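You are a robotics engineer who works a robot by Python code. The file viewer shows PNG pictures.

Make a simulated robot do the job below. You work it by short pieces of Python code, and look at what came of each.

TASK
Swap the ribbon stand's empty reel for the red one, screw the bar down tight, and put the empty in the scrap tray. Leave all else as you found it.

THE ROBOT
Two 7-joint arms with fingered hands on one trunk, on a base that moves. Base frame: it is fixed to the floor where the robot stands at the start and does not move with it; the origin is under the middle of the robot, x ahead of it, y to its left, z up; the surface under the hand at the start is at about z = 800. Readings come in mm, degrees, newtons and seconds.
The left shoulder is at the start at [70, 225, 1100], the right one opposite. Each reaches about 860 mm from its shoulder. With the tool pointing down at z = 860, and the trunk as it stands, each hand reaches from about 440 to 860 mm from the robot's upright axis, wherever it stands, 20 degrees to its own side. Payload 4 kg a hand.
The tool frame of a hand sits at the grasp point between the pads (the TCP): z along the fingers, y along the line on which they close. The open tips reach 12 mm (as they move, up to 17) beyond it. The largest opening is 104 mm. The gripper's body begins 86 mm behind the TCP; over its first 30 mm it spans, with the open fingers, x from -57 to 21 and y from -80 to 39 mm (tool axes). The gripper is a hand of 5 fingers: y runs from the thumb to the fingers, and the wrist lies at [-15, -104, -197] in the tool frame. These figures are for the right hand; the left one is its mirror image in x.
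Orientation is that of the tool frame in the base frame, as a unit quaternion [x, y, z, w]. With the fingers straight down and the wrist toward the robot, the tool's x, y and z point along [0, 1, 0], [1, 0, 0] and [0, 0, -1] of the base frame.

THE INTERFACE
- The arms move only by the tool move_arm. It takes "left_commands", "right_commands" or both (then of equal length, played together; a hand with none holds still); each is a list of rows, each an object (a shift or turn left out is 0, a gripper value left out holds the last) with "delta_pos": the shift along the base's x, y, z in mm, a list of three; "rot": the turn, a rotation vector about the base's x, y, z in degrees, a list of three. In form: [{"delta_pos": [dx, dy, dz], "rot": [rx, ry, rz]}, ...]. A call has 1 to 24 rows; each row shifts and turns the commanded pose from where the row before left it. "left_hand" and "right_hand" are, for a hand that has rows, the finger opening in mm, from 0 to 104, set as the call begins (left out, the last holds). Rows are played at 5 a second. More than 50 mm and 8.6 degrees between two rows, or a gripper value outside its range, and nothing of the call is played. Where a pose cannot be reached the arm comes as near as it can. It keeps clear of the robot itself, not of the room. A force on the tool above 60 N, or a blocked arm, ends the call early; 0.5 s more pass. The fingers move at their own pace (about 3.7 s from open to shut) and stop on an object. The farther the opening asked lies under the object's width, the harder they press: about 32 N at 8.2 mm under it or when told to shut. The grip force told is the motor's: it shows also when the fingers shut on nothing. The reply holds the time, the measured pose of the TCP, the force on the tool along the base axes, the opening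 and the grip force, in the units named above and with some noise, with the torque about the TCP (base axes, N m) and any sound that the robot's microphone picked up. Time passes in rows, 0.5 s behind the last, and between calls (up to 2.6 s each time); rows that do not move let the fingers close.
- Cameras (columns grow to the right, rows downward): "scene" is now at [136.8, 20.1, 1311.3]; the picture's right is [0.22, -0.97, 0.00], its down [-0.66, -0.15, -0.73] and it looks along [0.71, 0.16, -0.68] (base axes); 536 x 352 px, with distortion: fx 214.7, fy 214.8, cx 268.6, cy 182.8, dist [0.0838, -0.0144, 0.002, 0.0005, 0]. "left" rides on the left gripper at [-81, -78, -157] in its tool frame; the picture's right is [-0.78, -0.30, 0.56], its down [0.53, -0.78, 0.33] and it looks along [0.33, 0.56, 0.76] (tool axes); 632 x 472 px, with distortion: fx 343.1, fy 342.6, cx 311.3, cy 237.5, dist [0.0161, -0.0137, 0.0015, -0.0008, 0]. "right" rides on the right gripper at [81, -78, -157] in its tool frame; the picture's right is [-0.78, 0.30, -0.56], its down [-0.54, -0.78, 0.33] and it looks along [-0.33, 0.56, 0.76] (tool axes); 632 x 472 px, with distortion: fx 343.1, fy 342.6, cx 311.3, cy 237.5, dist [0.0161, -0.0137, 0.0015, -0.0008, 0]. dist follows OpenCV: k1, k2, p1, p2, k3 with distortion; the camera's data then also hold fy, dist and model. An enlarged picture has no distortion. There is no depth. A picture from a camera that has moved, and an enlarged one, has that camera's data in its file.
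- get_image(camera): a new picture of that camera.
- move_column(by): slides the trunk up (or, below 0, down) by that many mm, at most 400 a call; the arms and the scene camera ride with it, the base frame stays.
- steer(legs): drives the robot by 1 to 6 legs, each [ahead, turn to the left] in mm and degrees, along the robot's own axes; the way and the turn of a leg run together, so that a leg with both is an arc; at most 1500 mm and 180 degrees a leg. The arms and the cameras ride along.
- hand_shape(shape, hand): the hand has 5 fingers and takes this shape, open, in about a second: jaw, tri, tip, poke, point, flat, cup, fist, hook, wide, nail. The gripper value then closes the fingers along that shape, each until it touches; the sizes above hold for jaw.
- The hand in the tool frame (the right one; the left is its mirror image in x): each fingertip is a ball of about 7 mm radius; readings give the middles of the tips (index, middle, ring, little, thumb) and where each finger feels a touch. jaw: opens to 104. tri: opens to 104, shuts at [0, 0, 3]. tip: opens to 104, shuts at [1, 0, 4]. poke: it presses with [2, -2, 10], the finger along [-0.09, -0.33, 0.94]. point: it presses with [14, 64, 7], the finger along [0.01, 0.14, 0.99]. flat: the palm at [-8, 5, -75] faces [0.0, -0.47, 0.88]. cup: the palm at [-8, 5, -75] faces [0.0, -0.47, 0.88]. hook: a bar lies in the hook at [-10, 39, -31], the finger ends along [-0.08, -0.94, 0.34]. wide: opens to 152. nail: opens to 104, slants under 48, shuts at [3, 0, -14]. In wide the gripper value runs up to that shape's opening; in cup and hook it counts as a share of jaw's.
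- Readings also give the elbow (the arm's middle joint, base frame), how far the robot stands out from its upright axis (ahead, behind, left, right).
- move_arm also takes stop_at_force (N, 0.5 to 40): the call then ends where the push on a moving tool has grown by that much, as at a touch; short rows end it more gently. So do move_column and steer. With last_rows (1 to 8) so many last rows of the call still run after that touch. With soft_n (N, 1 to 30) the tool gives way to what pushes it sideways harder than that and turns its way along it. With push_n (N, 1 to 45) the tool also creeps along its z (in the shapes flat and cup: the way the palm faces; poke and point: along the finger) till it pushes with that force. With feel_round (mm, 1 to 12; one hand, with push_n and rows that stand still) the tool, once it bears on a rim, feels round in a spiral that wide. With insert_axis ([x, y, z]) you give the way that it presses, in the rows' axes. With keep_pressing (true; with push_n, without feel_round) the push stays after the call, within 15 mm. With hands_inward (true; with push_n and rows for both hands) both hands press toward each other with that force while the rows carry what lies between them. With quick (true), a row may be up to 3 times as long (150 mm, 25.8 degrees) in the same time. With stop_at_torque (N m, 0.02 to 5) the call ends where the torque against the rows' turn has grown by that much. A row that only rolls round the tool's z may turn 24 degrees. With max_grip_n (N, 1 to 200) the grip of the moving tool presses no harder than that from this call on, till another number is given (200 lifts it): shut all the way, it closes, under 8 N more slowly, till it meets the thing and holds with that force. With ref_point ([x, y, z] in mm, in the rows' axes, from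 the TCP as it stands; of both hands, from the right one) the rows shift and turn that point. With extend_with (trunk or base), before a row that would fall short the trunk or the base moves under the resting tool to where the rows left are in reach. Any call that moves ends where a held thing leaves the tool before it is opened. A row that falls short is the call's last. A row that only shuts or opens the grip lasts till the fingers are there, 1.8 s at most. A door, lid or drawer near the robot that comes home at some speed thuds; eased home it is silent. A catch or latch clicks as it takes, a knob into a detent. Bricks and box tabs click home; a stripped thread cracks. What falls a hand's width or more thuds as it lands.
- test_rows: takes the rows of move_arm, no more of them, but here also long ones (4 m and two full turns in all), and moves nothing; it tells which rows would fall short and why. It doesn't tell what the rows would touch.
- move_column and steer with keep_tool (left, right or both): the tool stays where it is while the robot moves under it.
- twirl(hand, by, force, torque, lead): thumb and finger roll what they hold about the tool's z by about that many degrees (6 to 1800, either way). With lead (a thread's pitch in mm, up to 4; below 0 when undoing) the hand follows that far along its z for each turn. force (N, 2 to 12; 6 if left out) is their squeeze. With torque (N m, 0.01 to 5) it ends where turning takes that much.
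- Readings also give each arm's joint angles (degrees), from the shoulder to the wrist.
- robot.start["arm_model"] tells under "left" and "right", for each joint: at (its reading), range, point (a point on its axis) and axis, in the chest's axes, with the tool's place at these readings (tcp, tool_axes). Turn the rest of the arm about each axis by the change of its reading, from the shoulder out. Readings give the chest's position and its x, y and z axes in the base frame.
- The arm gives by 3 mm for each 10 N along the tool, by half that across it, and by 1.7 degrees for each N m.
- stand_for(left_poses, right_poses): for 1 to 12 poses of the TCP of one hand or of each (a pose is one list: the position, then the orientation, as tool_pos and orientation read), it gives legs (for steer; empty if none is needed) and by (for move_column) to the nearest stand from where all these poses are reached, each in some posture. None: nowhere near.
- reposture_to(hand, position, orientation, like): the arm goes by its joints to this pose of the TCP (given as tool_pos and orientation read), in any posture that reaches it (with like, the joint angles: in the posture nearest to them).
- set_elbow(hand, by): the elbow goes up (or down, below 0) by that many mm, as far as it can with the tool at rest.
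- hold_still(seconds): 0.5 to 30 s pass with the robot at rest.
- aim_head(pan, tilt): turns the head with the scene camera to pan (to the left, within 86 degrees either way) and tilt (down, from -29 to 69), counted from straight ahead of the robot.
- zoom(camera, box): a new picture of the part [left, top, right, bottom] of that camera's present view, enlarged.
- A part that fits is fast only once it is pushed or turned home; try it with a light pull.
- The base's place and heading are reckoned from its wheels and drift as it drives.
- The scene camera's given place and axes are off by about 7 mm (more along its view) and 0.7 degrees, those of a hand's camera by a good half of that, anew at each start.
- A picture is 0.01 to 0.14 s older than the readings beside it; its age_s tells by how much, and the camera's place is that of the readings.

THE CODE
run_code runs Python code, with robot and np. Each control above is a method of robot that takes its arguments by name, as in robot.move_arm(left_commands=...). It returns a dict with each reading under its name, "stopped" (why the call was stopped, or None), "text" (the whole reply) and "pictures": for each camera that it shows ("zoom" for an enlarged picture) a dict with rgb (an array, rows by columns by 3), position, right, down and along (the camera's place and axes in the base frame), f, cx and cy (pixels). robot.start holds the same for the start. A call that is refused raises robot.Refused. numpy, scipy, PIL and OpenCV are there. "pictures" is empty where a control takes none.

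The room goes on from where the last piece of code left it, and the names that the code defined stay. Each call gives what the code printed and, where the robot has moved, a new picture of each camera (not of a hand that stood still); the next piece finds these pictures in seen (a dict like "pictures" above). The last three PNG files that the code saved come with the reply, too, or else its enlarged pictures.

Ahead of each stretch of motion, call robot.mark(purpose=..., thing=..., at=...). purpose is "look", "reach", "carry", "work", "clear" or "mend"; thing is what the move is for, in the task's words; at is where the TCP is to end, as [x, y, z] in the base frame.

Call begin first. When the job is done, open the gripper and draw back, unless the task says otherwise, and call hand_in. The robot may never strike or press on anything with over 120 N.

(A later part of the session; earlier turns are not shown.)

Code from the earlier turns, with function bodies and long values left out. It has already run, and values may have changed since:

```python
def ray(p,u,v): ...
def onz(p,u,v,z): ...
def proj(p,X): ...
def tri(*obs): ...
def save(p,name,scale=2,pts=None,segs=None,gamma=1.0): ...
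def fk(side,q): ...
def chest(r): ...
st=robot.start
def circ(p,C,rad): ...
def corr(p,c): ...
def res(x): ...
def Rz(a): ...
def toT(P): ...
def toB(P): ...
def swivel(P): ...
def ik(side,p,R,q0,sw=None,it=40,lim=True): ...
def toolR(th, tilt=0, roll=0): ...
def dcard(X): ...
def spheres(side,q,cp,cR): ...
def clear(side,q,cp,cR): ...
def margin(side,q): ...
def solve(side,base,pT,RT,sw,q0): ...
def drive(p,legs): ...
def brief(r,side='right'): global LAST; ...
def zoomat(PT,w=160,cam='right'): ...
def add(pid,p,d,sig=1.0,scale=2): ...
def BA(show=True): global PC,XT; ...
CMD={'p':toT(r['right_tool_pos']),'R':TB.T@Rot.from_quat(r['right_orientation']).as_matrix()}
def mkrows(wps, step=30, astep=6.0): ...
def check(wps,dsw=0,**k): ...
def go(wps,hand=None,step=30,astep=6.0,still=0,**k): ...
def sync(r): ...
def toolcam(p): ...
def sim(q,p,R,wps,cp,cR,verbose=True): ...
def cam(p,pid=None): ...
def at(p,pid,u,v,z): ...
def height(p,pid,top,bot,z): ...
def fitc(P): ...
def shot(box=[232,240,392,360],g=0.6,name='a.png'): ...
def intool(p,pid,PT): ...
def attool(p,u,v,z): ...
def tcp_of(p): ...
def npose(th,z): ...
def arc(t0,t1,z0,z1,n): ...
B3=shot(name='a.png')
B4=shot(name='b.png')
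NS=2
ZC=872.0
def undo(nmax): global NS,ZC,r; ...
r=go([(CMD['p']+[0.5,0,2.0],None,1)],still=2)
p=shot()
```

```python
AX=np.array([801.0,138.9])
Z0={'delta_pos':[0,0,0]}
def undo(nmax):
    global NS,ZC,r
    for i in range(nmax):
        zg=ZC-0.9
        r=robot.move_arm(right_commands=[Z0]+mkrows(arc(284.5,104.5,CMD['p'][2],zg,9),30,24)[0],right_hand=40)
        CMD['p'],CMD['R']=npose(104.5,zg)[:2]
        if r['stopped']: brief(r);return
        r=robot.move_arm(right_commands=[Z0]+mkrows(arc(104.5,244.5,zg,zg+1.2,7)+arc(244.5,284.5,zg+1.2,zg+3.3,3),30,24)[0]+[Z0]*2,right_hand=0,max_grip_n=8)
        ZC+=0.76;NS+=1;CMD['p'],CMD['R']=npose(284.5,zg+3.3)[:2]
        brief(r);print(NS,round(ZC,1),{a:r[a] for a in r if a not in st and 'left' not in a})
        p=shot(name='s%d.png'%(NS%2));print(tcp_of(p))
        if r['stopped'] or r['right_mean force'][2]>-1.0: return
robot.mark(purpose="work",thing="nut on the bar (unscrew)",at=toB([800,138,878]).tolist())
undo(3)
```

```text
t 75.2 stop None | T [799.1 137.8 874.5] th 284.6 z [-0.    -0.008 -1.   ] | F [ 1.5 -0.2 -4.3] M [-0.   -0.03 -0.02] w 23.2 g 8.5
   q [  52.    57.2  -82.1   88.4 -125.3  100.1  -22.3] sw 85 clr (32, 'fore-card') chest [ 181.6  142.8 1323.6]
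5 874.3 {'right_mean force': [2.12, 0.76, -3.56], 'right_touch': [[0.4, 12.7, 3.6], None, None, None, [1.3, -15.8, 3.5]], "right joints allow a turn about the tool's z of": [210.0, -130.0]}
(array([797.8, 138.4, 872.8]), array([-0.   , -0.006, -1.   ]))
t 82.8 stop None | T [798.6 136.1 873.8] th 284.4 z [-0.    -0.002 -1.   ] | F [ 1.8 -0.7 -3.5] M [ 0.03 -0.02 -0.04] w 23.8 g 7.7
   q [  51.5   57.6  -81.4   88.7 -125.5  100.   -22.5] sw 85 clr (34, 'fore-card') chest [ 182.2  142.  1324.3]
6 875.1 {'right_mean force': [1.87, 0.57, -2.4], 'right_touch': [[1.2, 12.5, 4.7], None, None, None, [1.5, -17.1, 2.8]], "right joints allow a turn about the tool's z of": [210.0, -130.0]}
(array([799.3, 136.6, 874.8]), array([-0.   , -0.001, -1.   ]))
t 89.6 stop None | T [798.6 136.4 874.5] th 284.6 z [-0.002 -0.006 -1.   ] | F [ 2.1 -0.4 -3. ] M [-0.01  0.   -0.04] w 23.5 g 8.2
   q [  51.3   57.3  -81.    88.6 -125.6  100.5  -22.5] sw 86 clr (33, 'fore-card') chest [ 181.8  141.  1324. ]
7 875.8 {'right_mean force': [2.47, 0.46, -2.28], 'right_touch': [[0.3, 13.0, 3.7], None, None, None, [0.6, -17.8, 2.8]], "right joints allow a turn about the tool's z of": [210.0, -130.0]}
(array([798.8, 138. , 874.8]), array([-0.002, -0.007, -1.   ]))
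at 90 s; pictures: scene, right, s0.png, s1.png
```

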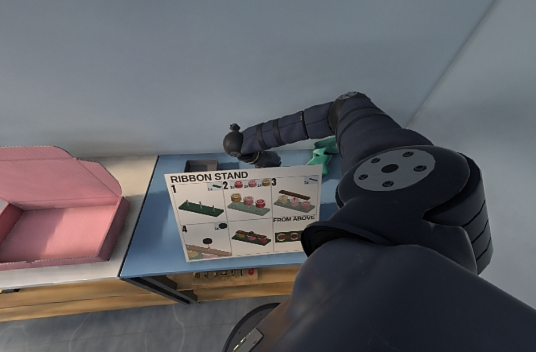

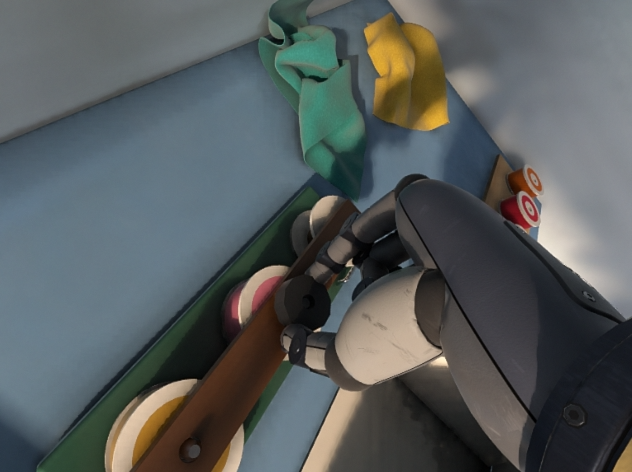

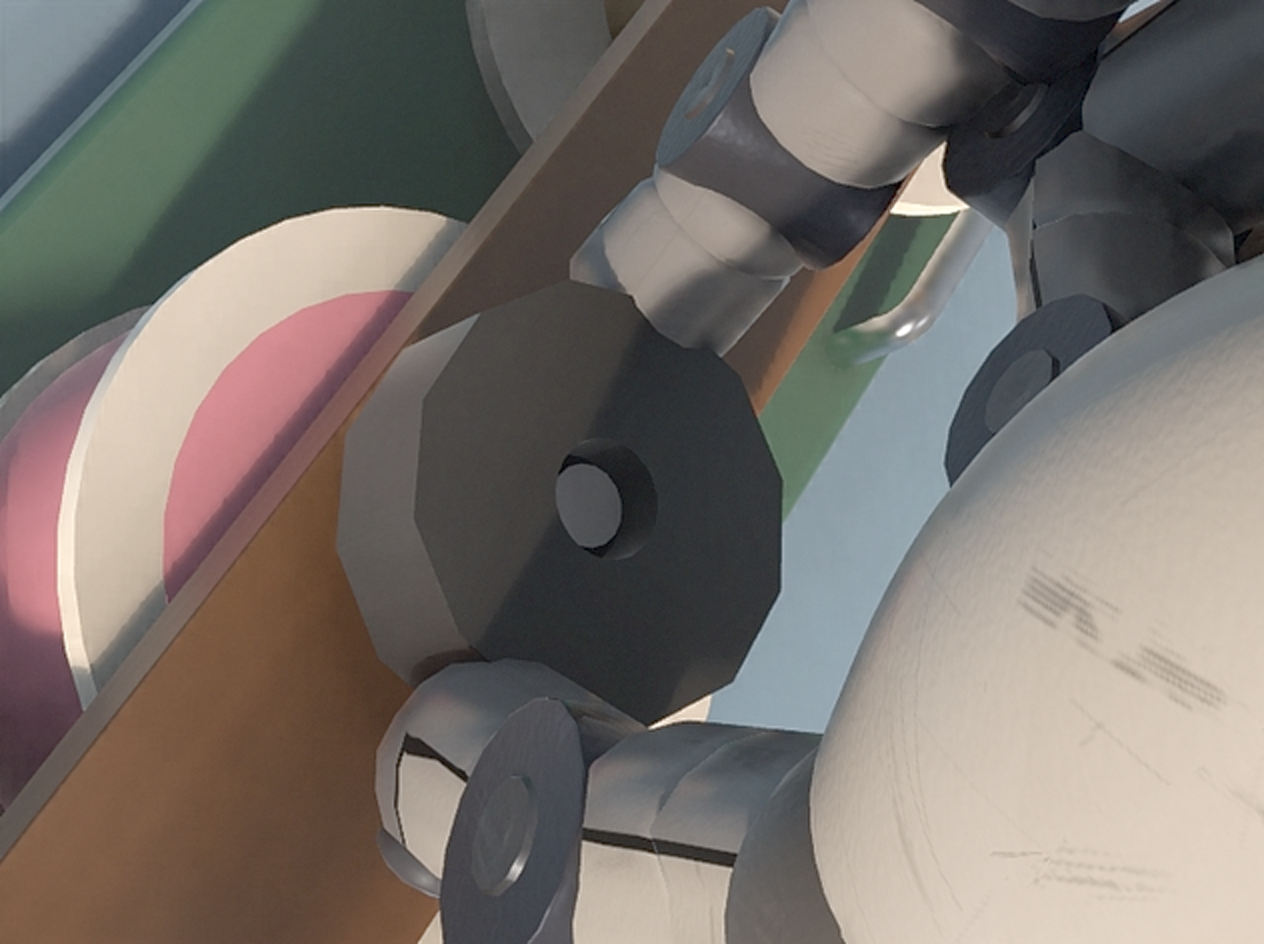

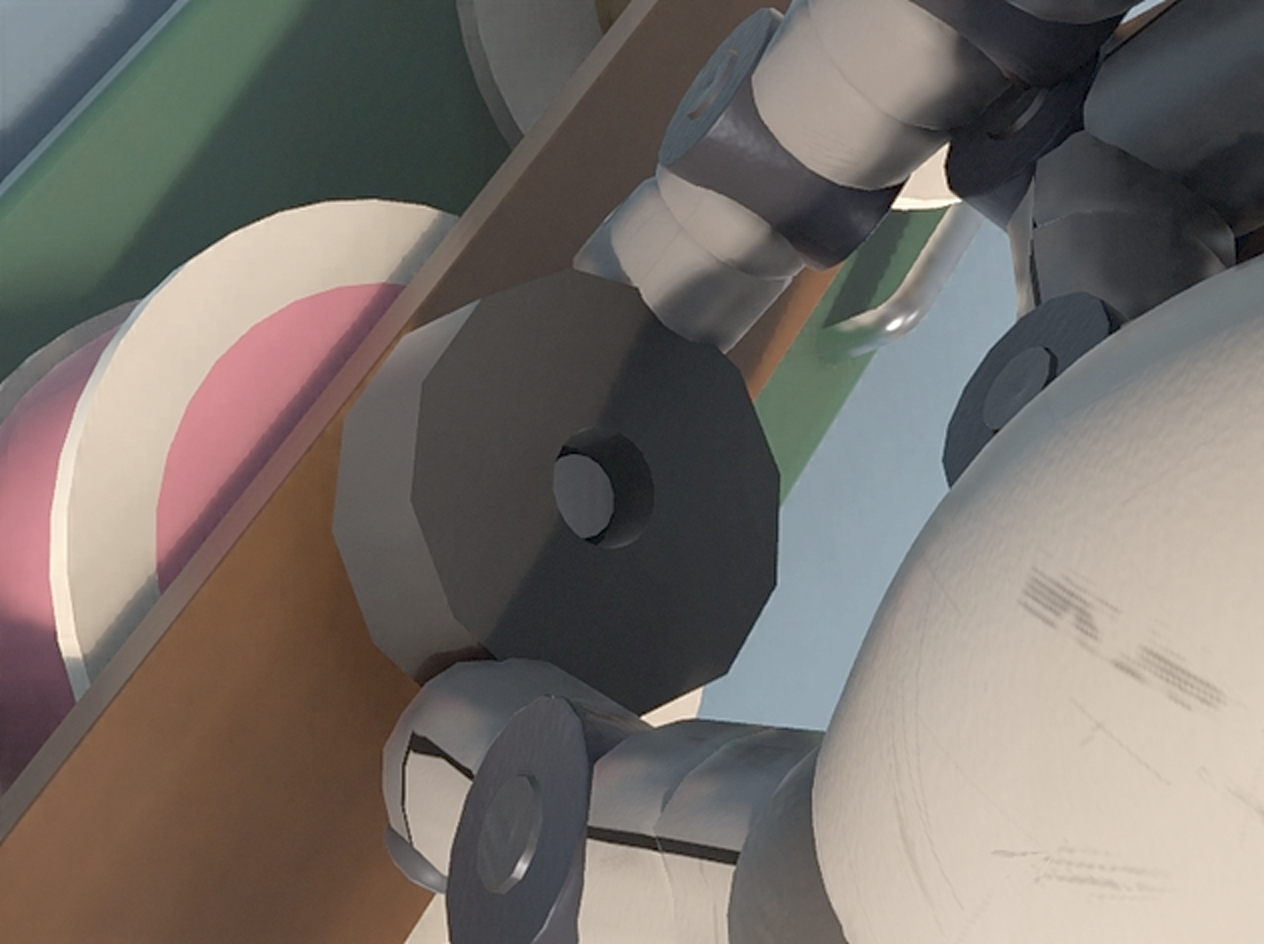

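```python
ZC-=0.7
undo(4)
```

```text
t 97.0 stop None | T [799.6 136.8 874.4] th 284.6 z [ 0.002 -0.004 -1.   ] | F [ 1.5  1.8 -3.2] M [-0.01 -0.02 -0.06] w 22.3 g 8.1
   q [  51.    57.5  -80.8   88.9 -126.   100.5  -22.3] sw 86 clr (33, 'fore-card') chest [ 182.7  141.3 1325.3]
8 875.9 {'right_mean force': [1.31, 2.13, -4.5], 'right_touch': [[1.4, 12.1, 3.9], None, None, None, [-0.2, -16.7, 3.6]], "right joints allow a turn about the tool's z of": [210.0, -130.0]}
(array([798.9, 136.9, 874.6]), array([ 0.007, -0.006, -1.   ]))
t 105.1 stop None | T [797.8 137.2 877.6] th 284.7 z [ 0.  0. -1.] | F [ 2.2 -0.1 -0.2] M [-0.04  0.   -0.01] w 26.0 g 8.1
   q [  51.    57.7  -80.3   89.1 -125.8  100.7  -22.7] sw 86 clr (34, 'fore-card') chest [ 181.4  141.2 1323.8]
9 876.6 {'right_mean force': [1.85, 0.39, -0.14], 'right_touch': [[1.0, 13.3, 4.6], None, None, None, [0.0, -17.5, 3.1]], "right joints allow a turn about the tool's z of": [210.0, -130.0]}
(array([798.6, 136.6, 877.8]), array([ 0.001, -0.003, -1.   ]))
at 105 s; pictures: scene, s0.png, s1.png
```

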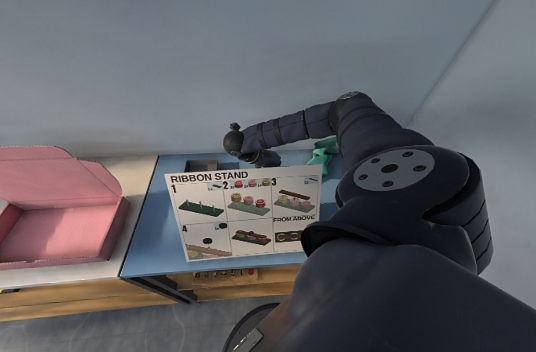

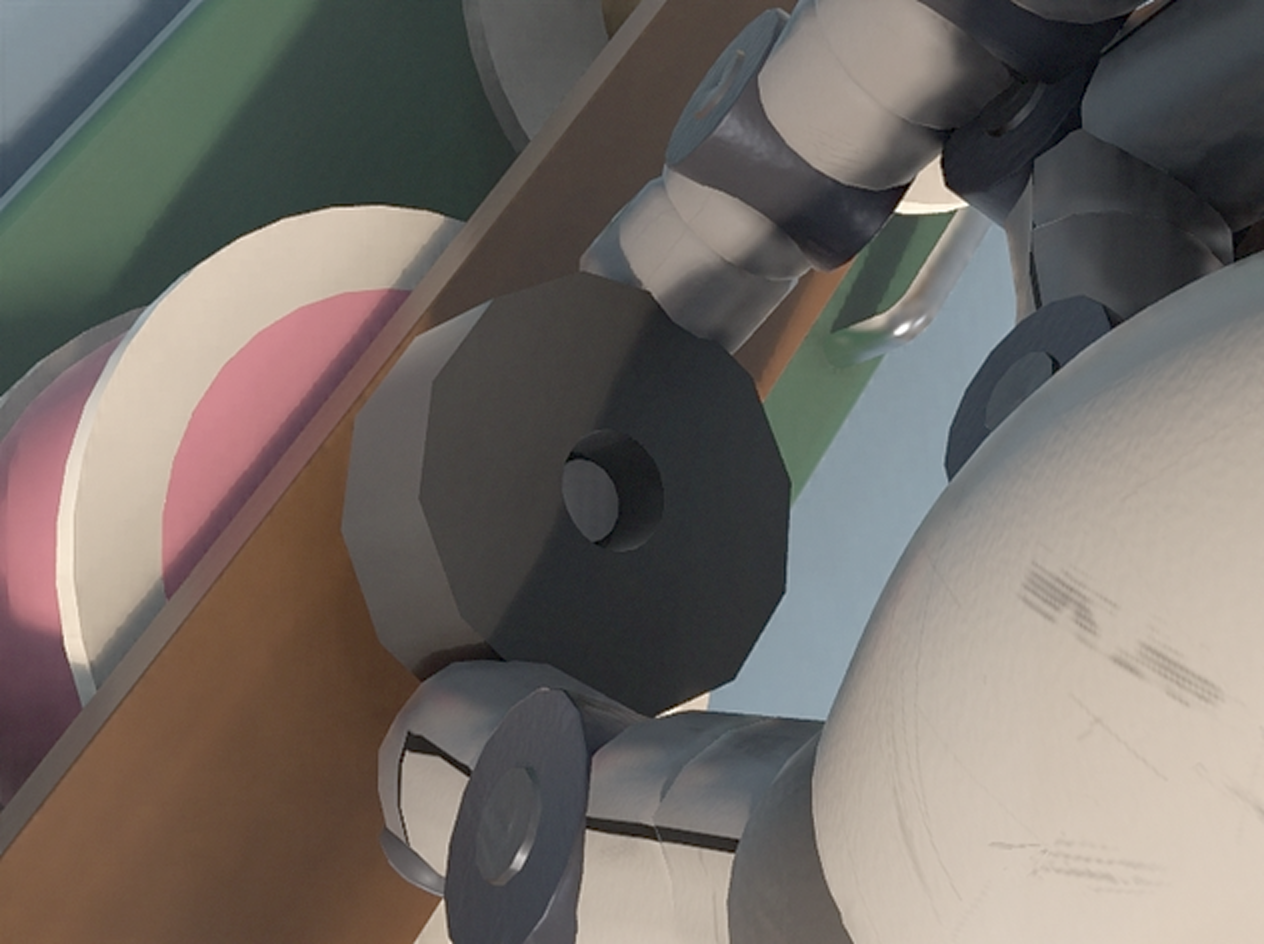

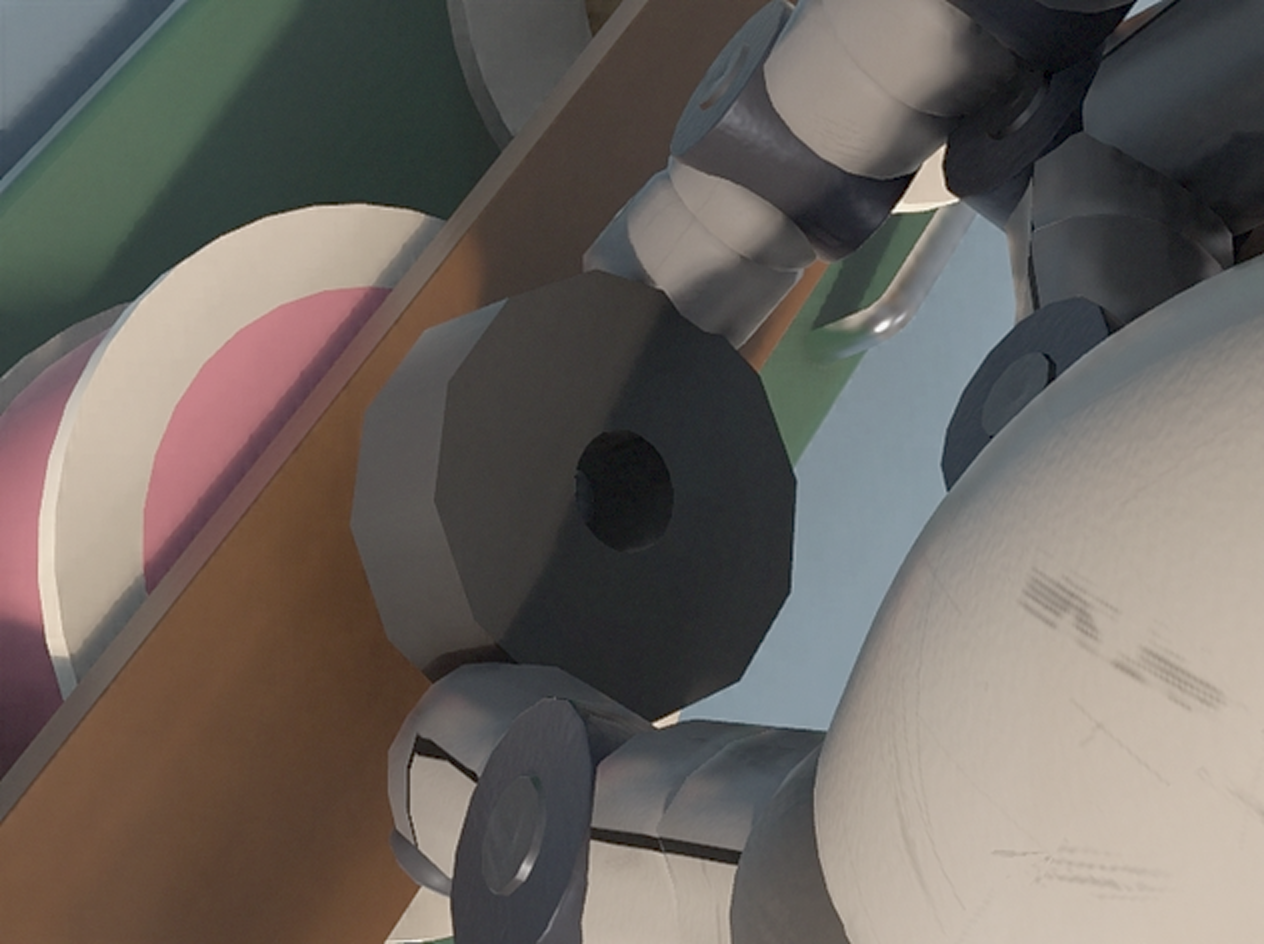

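```python
NUT_OFF_CMD=CMD['p'].copy()
p0=CMD['p']
wp=[(p0+[0.3,0,15],None,4),([830,140,897],toolR(288),16),([872,140,880],toolR(294),20),([878,140,825],toolR(296),18)]
check(wp)
robot.mark(purpose="carry",thing="nut, set aside on the table",at=toB([878,140,811]).tolist())
r=go(wp);print(r['right_fingertips'])
N1=shot();print(tcp_of(N1))
```

```text
fixed 13 rows; worst (32, 'fore-card', [878.0, 140.0, 825.0]) err 0.0 q [  48.   50.  -78.   67. -135.   87.  -44.] sw 86
minnorm 13 rows; worst (37, 'wrist-card', [800.0, 137.0, 882.0]) err 0.0 q [  51.   50.  -83.   67. -132.   85.  -42.] sw 82
every row is in reach
right fingertips at the last pose, as now bent (base frame): [[798.0, 403.0, 822.0], [778.0, 412.0, 883.0], [764.0, 401.0, 890.0], [755.0, 393.0, 895.0], [770.0, 431.0, 822.0]]
t 108.9 stop None | T [878.5 139.8 823.4] th 296.0 z [-0.     0.002 -1.   ] | F [-0.7 -1.2  0.1] M [-0.01  0.    0.02] w 26.2 g 7.8
   q [  51.1   50.6  -83.1   66.9 -132.4   84.9  -41.9] sw 82 clr (37, 'fore-card') chest [ 180.4  141.1 1324.2]
   cmd [878. 140. 825.] {'right_touch': [[1.0, 13.9, 4.3], None, None, None, [-0.9, -15.8, 3.1]], "right joints allow a turn about the tool's z of": [60.0, -180.0]}
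[[0.4, 17.7, 4.0], [-7.7, -2.5, -58.0], [-24.6, -3.3, -65.8], [-37.2, -4.7, -70.7], [0.7, -22.1, 1.1]]
(array([877.7, 140.2, 825.1]), array([ 0.003,  0.004, -1.   ]))
at 109 s; pictures: scene, right, a.png
```

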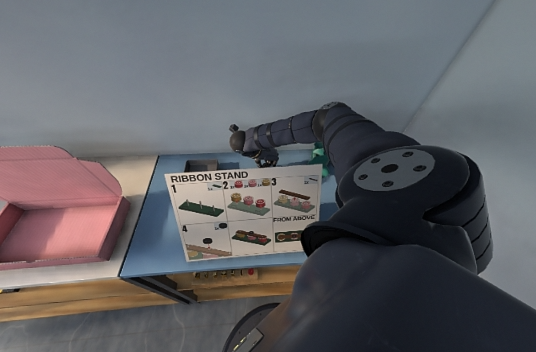

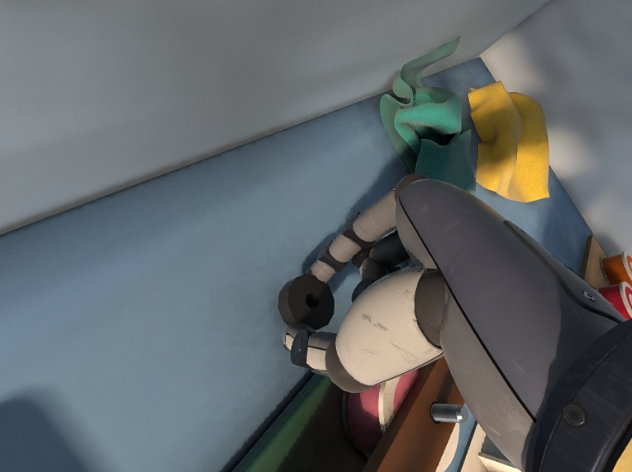

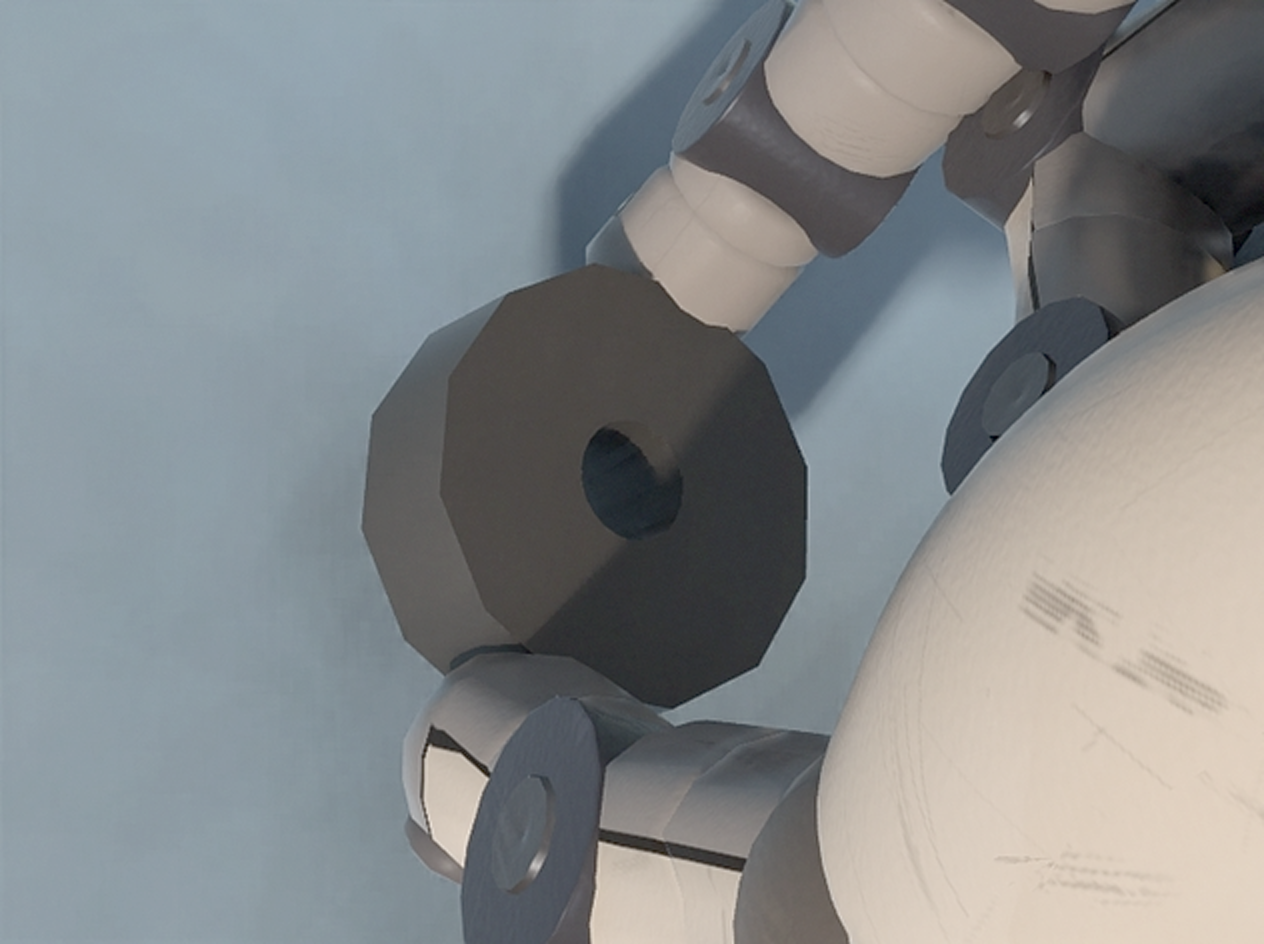

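```python
N1s=shot([380,360,530,471],name='b.png')
r=go([([878,140,815],None,4),([878,140,806],None,1.5)],stop_at_force=2.5)
N2=shot();print(tcp_of(N2))
```

```text
t 110.7 stop stopped in row 6 (right hand): the force on the tool changed by as much as was asked; the commanded pose now lies on the row's line, as far along as the tool got | T [877.6 140.3 814.9] th 296.0 z [ 0.002  0.002 -1.   ] | F [-0.7 -0.4  0.6] M [-0.01 -0.03  0.01] w 26.9 g 8.2
   q [  50.4   49.4  -83.4   64.8 -132.7   83.6  -42. ] sw 82 clr (31, 'fore-card') chest [ 180.   141.  1324.2]
   cmd [877.6 140.3 814.9] {'right_touch': [[0.4, 13.0, 4.3], None, None, None, [-0.9, -16.2, 2.9]], "right joints allow a turn about the tool's z of": [50.0, -190.0], 'stopped in row 6 (right hand)': "the force on the tool changed by as much as was asked; the commanded pose now lies on the row's line, as far along as the tool got"}
(array([878. , 140.7, 814.2]), array([ 0.003,  0.001, -1.   ]))
at 111 s; pictures: scene, right, b.png, a.png
```

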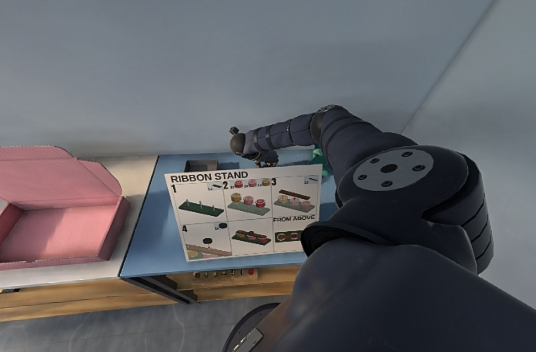

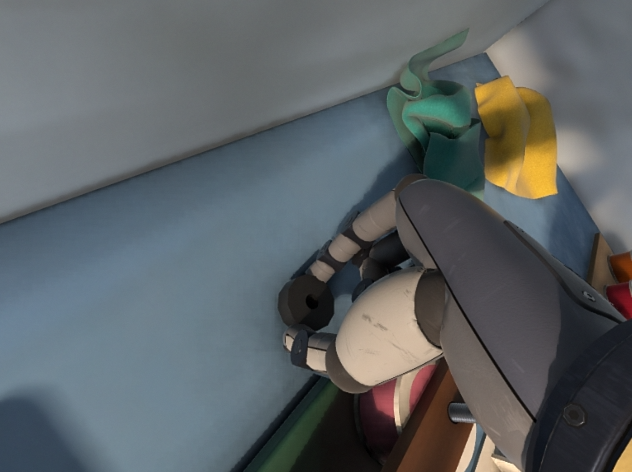

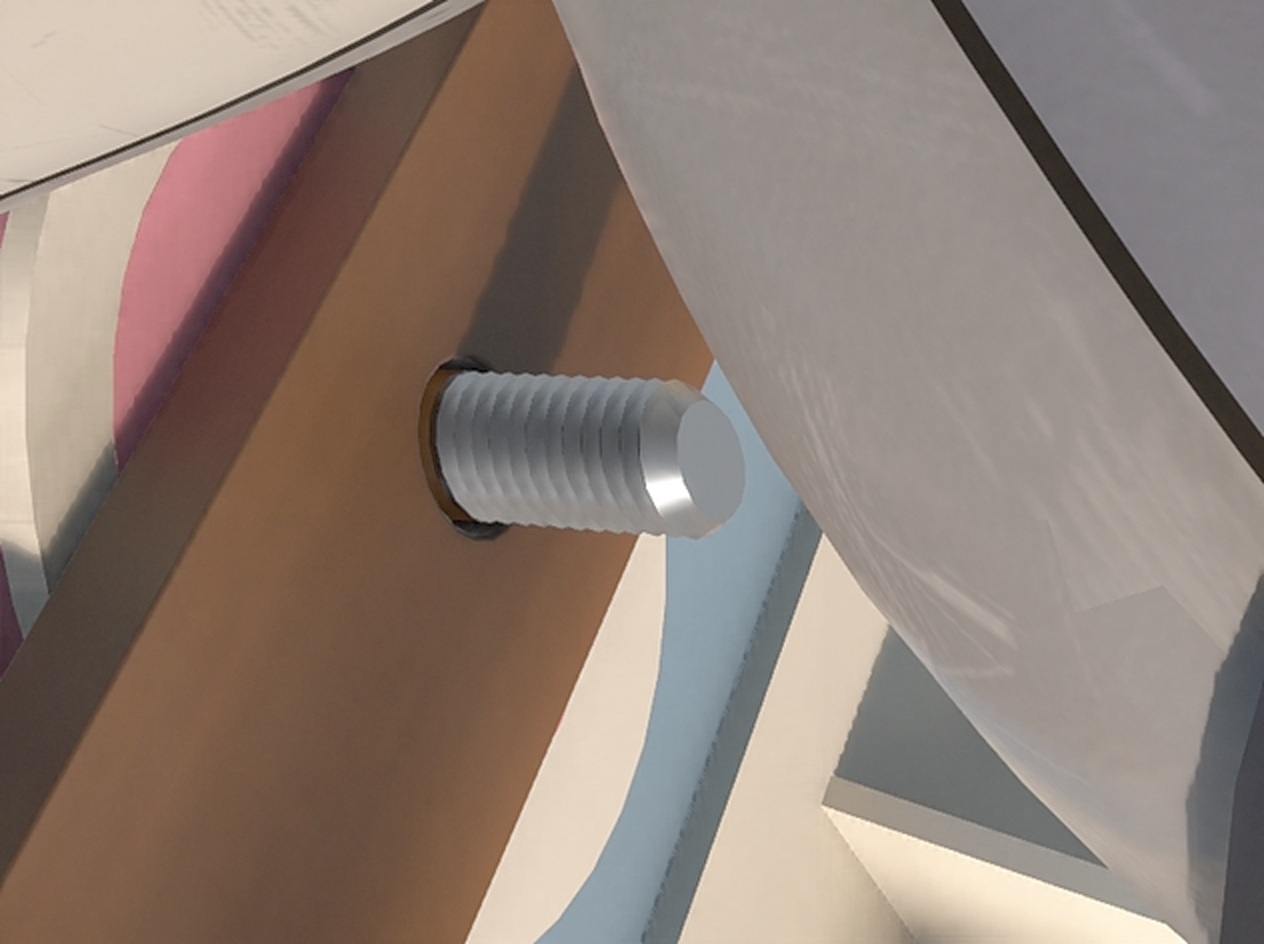

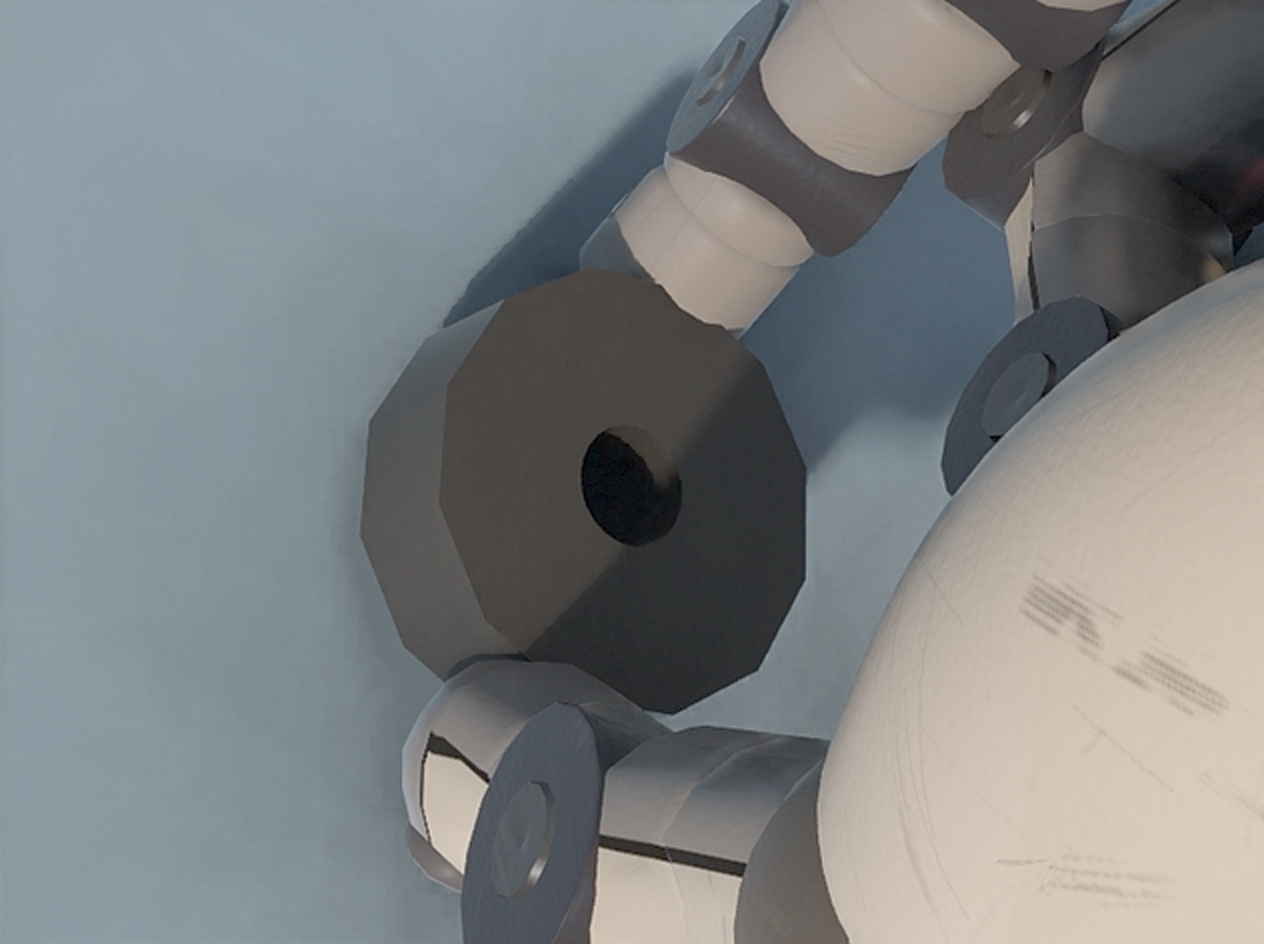

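```python
NUT_PARK=(CMD['p'].copy(),toolR(296))
add('N1',N1s,{'pinM':(711,456)},1.5)
robot.mark(purpose="clear",thing="nut, set aside on the table",at=toB([878,140,850]).tolist())
r=go([(CMD['p'],None),(CMD['p']+[0,0,8],toolR(296),8),([876,141,850],None,15)],hand=42)
N3=shot([190,250,350,370],name='a.png');print(tcp_of(N3))
wp=[([862,148,893],toolR(290),25),([812,168,908],toolR(268),25),([798,178,908],toolR(235),25),([801,181,895],toolR(179),25)]
check(wp,astep=12)
robot.mark(purpose="reach",thing="bar",at=toB([801,181,857]).tolist())
r=go(wp,astep=8.5)
r=robot.hand_shape(shape='tri',hand='right');brief(r);print(r['right_fingertips'])
C0=robot.get_image(camera='right')['pictures']['right'];save(cam(C0),'b.png',pts=toB(np.array(list(XT.values()))));print(tcp_of(C0))
```

```text
t 112.8 stop None | T [875.3 140.8 848.8] th 296.0 z [ 0.    -0.004 -1.   ] | F [-0.7 -0.6  1.2] M [ 0.01 -0.03  0.01] w 42.5 g 0.0
   q [  52.9   53.   -82.8   71.7 -131.9   88.6  -41.5] sw 83 clr (48, 'cam-back') chest [ 180.1  141.  1324.2]
   cmd [876. 141. 850.] {"right joints allow a turn about the tool's z of": [70.0, -110.0]}
(array([874.1, 140.4, 848.3]), array([ 0.003, -0.006, -1.   ]))
fixed 13 rows; worst (29, 'wrist-back', [801.0, 181.0, 895.0]) err 0.1 q [ 60.  53. -82.  55. -69.  92.  44.] sw 83
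minnorm 13 rows; worst (29, 'wrist-back', [801.0, 181.0, 895.0]) err 0.0 q [ 45.  49. -51.  55. -88. 103.  46.] sw 105
every row is in reach
right fingertips at the last pose, as now bent (base frame): [[673.0, 421.0, 889.0], [701.0, 438.0, 941.0], [699.0, 455.0, 949.0], [698.0, 467.0, 955.0], [727.0, 438.0, 890.0]]
t 116.4 stop None | T [801.4 178.2 893.2] th 178.9 z [-0.005  0.004 -1.   ] | F [0.7 0.3 0.6] M [ 0.01  0.03 -0.01] w 42.5 g 0.0
   q [ 52.4  52.  -67.4  54.9 -76.9  96.8  44.8] sw 93 clr (29, 'wrist-back') chest [ 180.4  140.9 1324.6]
   cmd [801. 181. 895.] {"right joints allow a turn about the tool's z of": [100.0, -240.0]}
t 117.3 stop None | T [801.1 178.4 893.1] th 179.2 z [-0.005  0.004 -1.   ] | F [-0.2 -0.9 -0.4] M [0.02 0.02 0.  ] w 96.3 g 0.2
   q [ 52.3  52.  -67.4  55.  -76.9  96.8  44.6] sw 93 clr (29, 'wrist-back') chest [ 180.3  141.1 1324.6]
[[7.7, 56.6, 3.7], [-8.4, 55.3, 4.8], [-25.1, -7.3, -56.2], [-35.4, -8.6, -61.7], [0.4, -59.1, 1.8]]
(array([800.4, 178.6, 893.5]), array([-0.006,  0.004, -1.   ]))
at 118 s; pictures: scene, right, a.png, b.png
```

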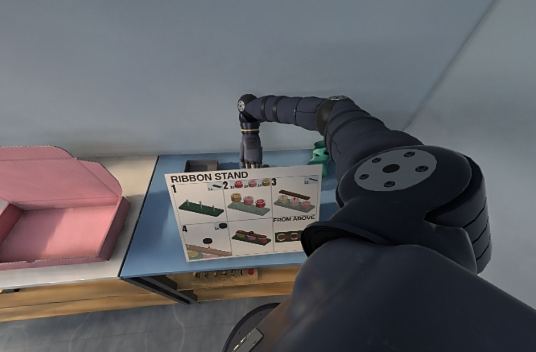

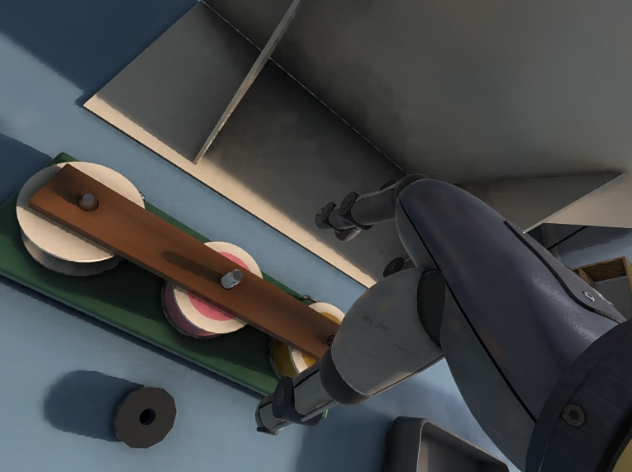

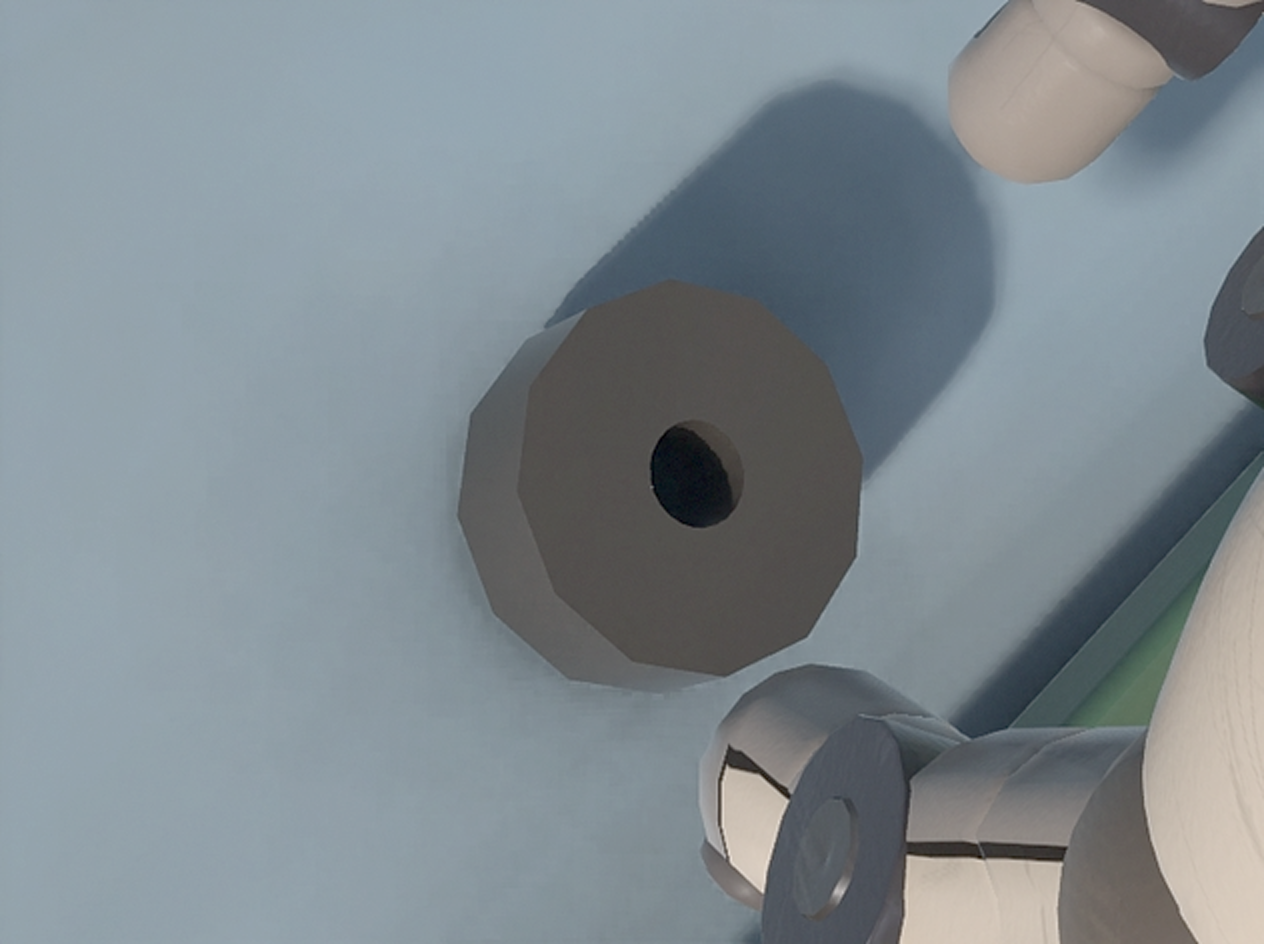

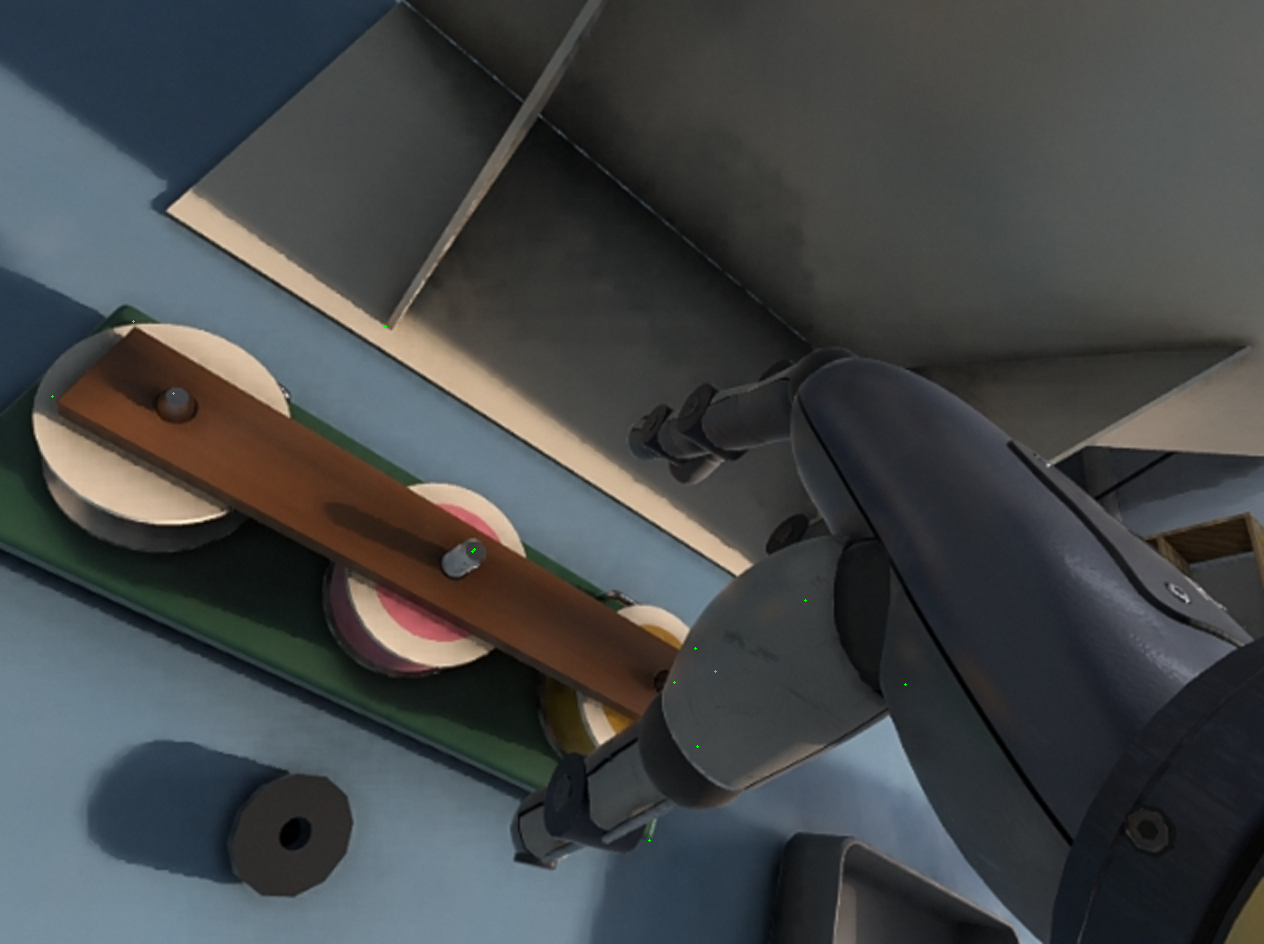

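```python
C0a=shot([0,130,150,242],name='a.png');C0b=shot([160,230,310,342],name='b.png');C0c=shot([80,370,215,471],name='c.png')
```

```text
at 121 s; pictures: a.png, b.png, c.png
```

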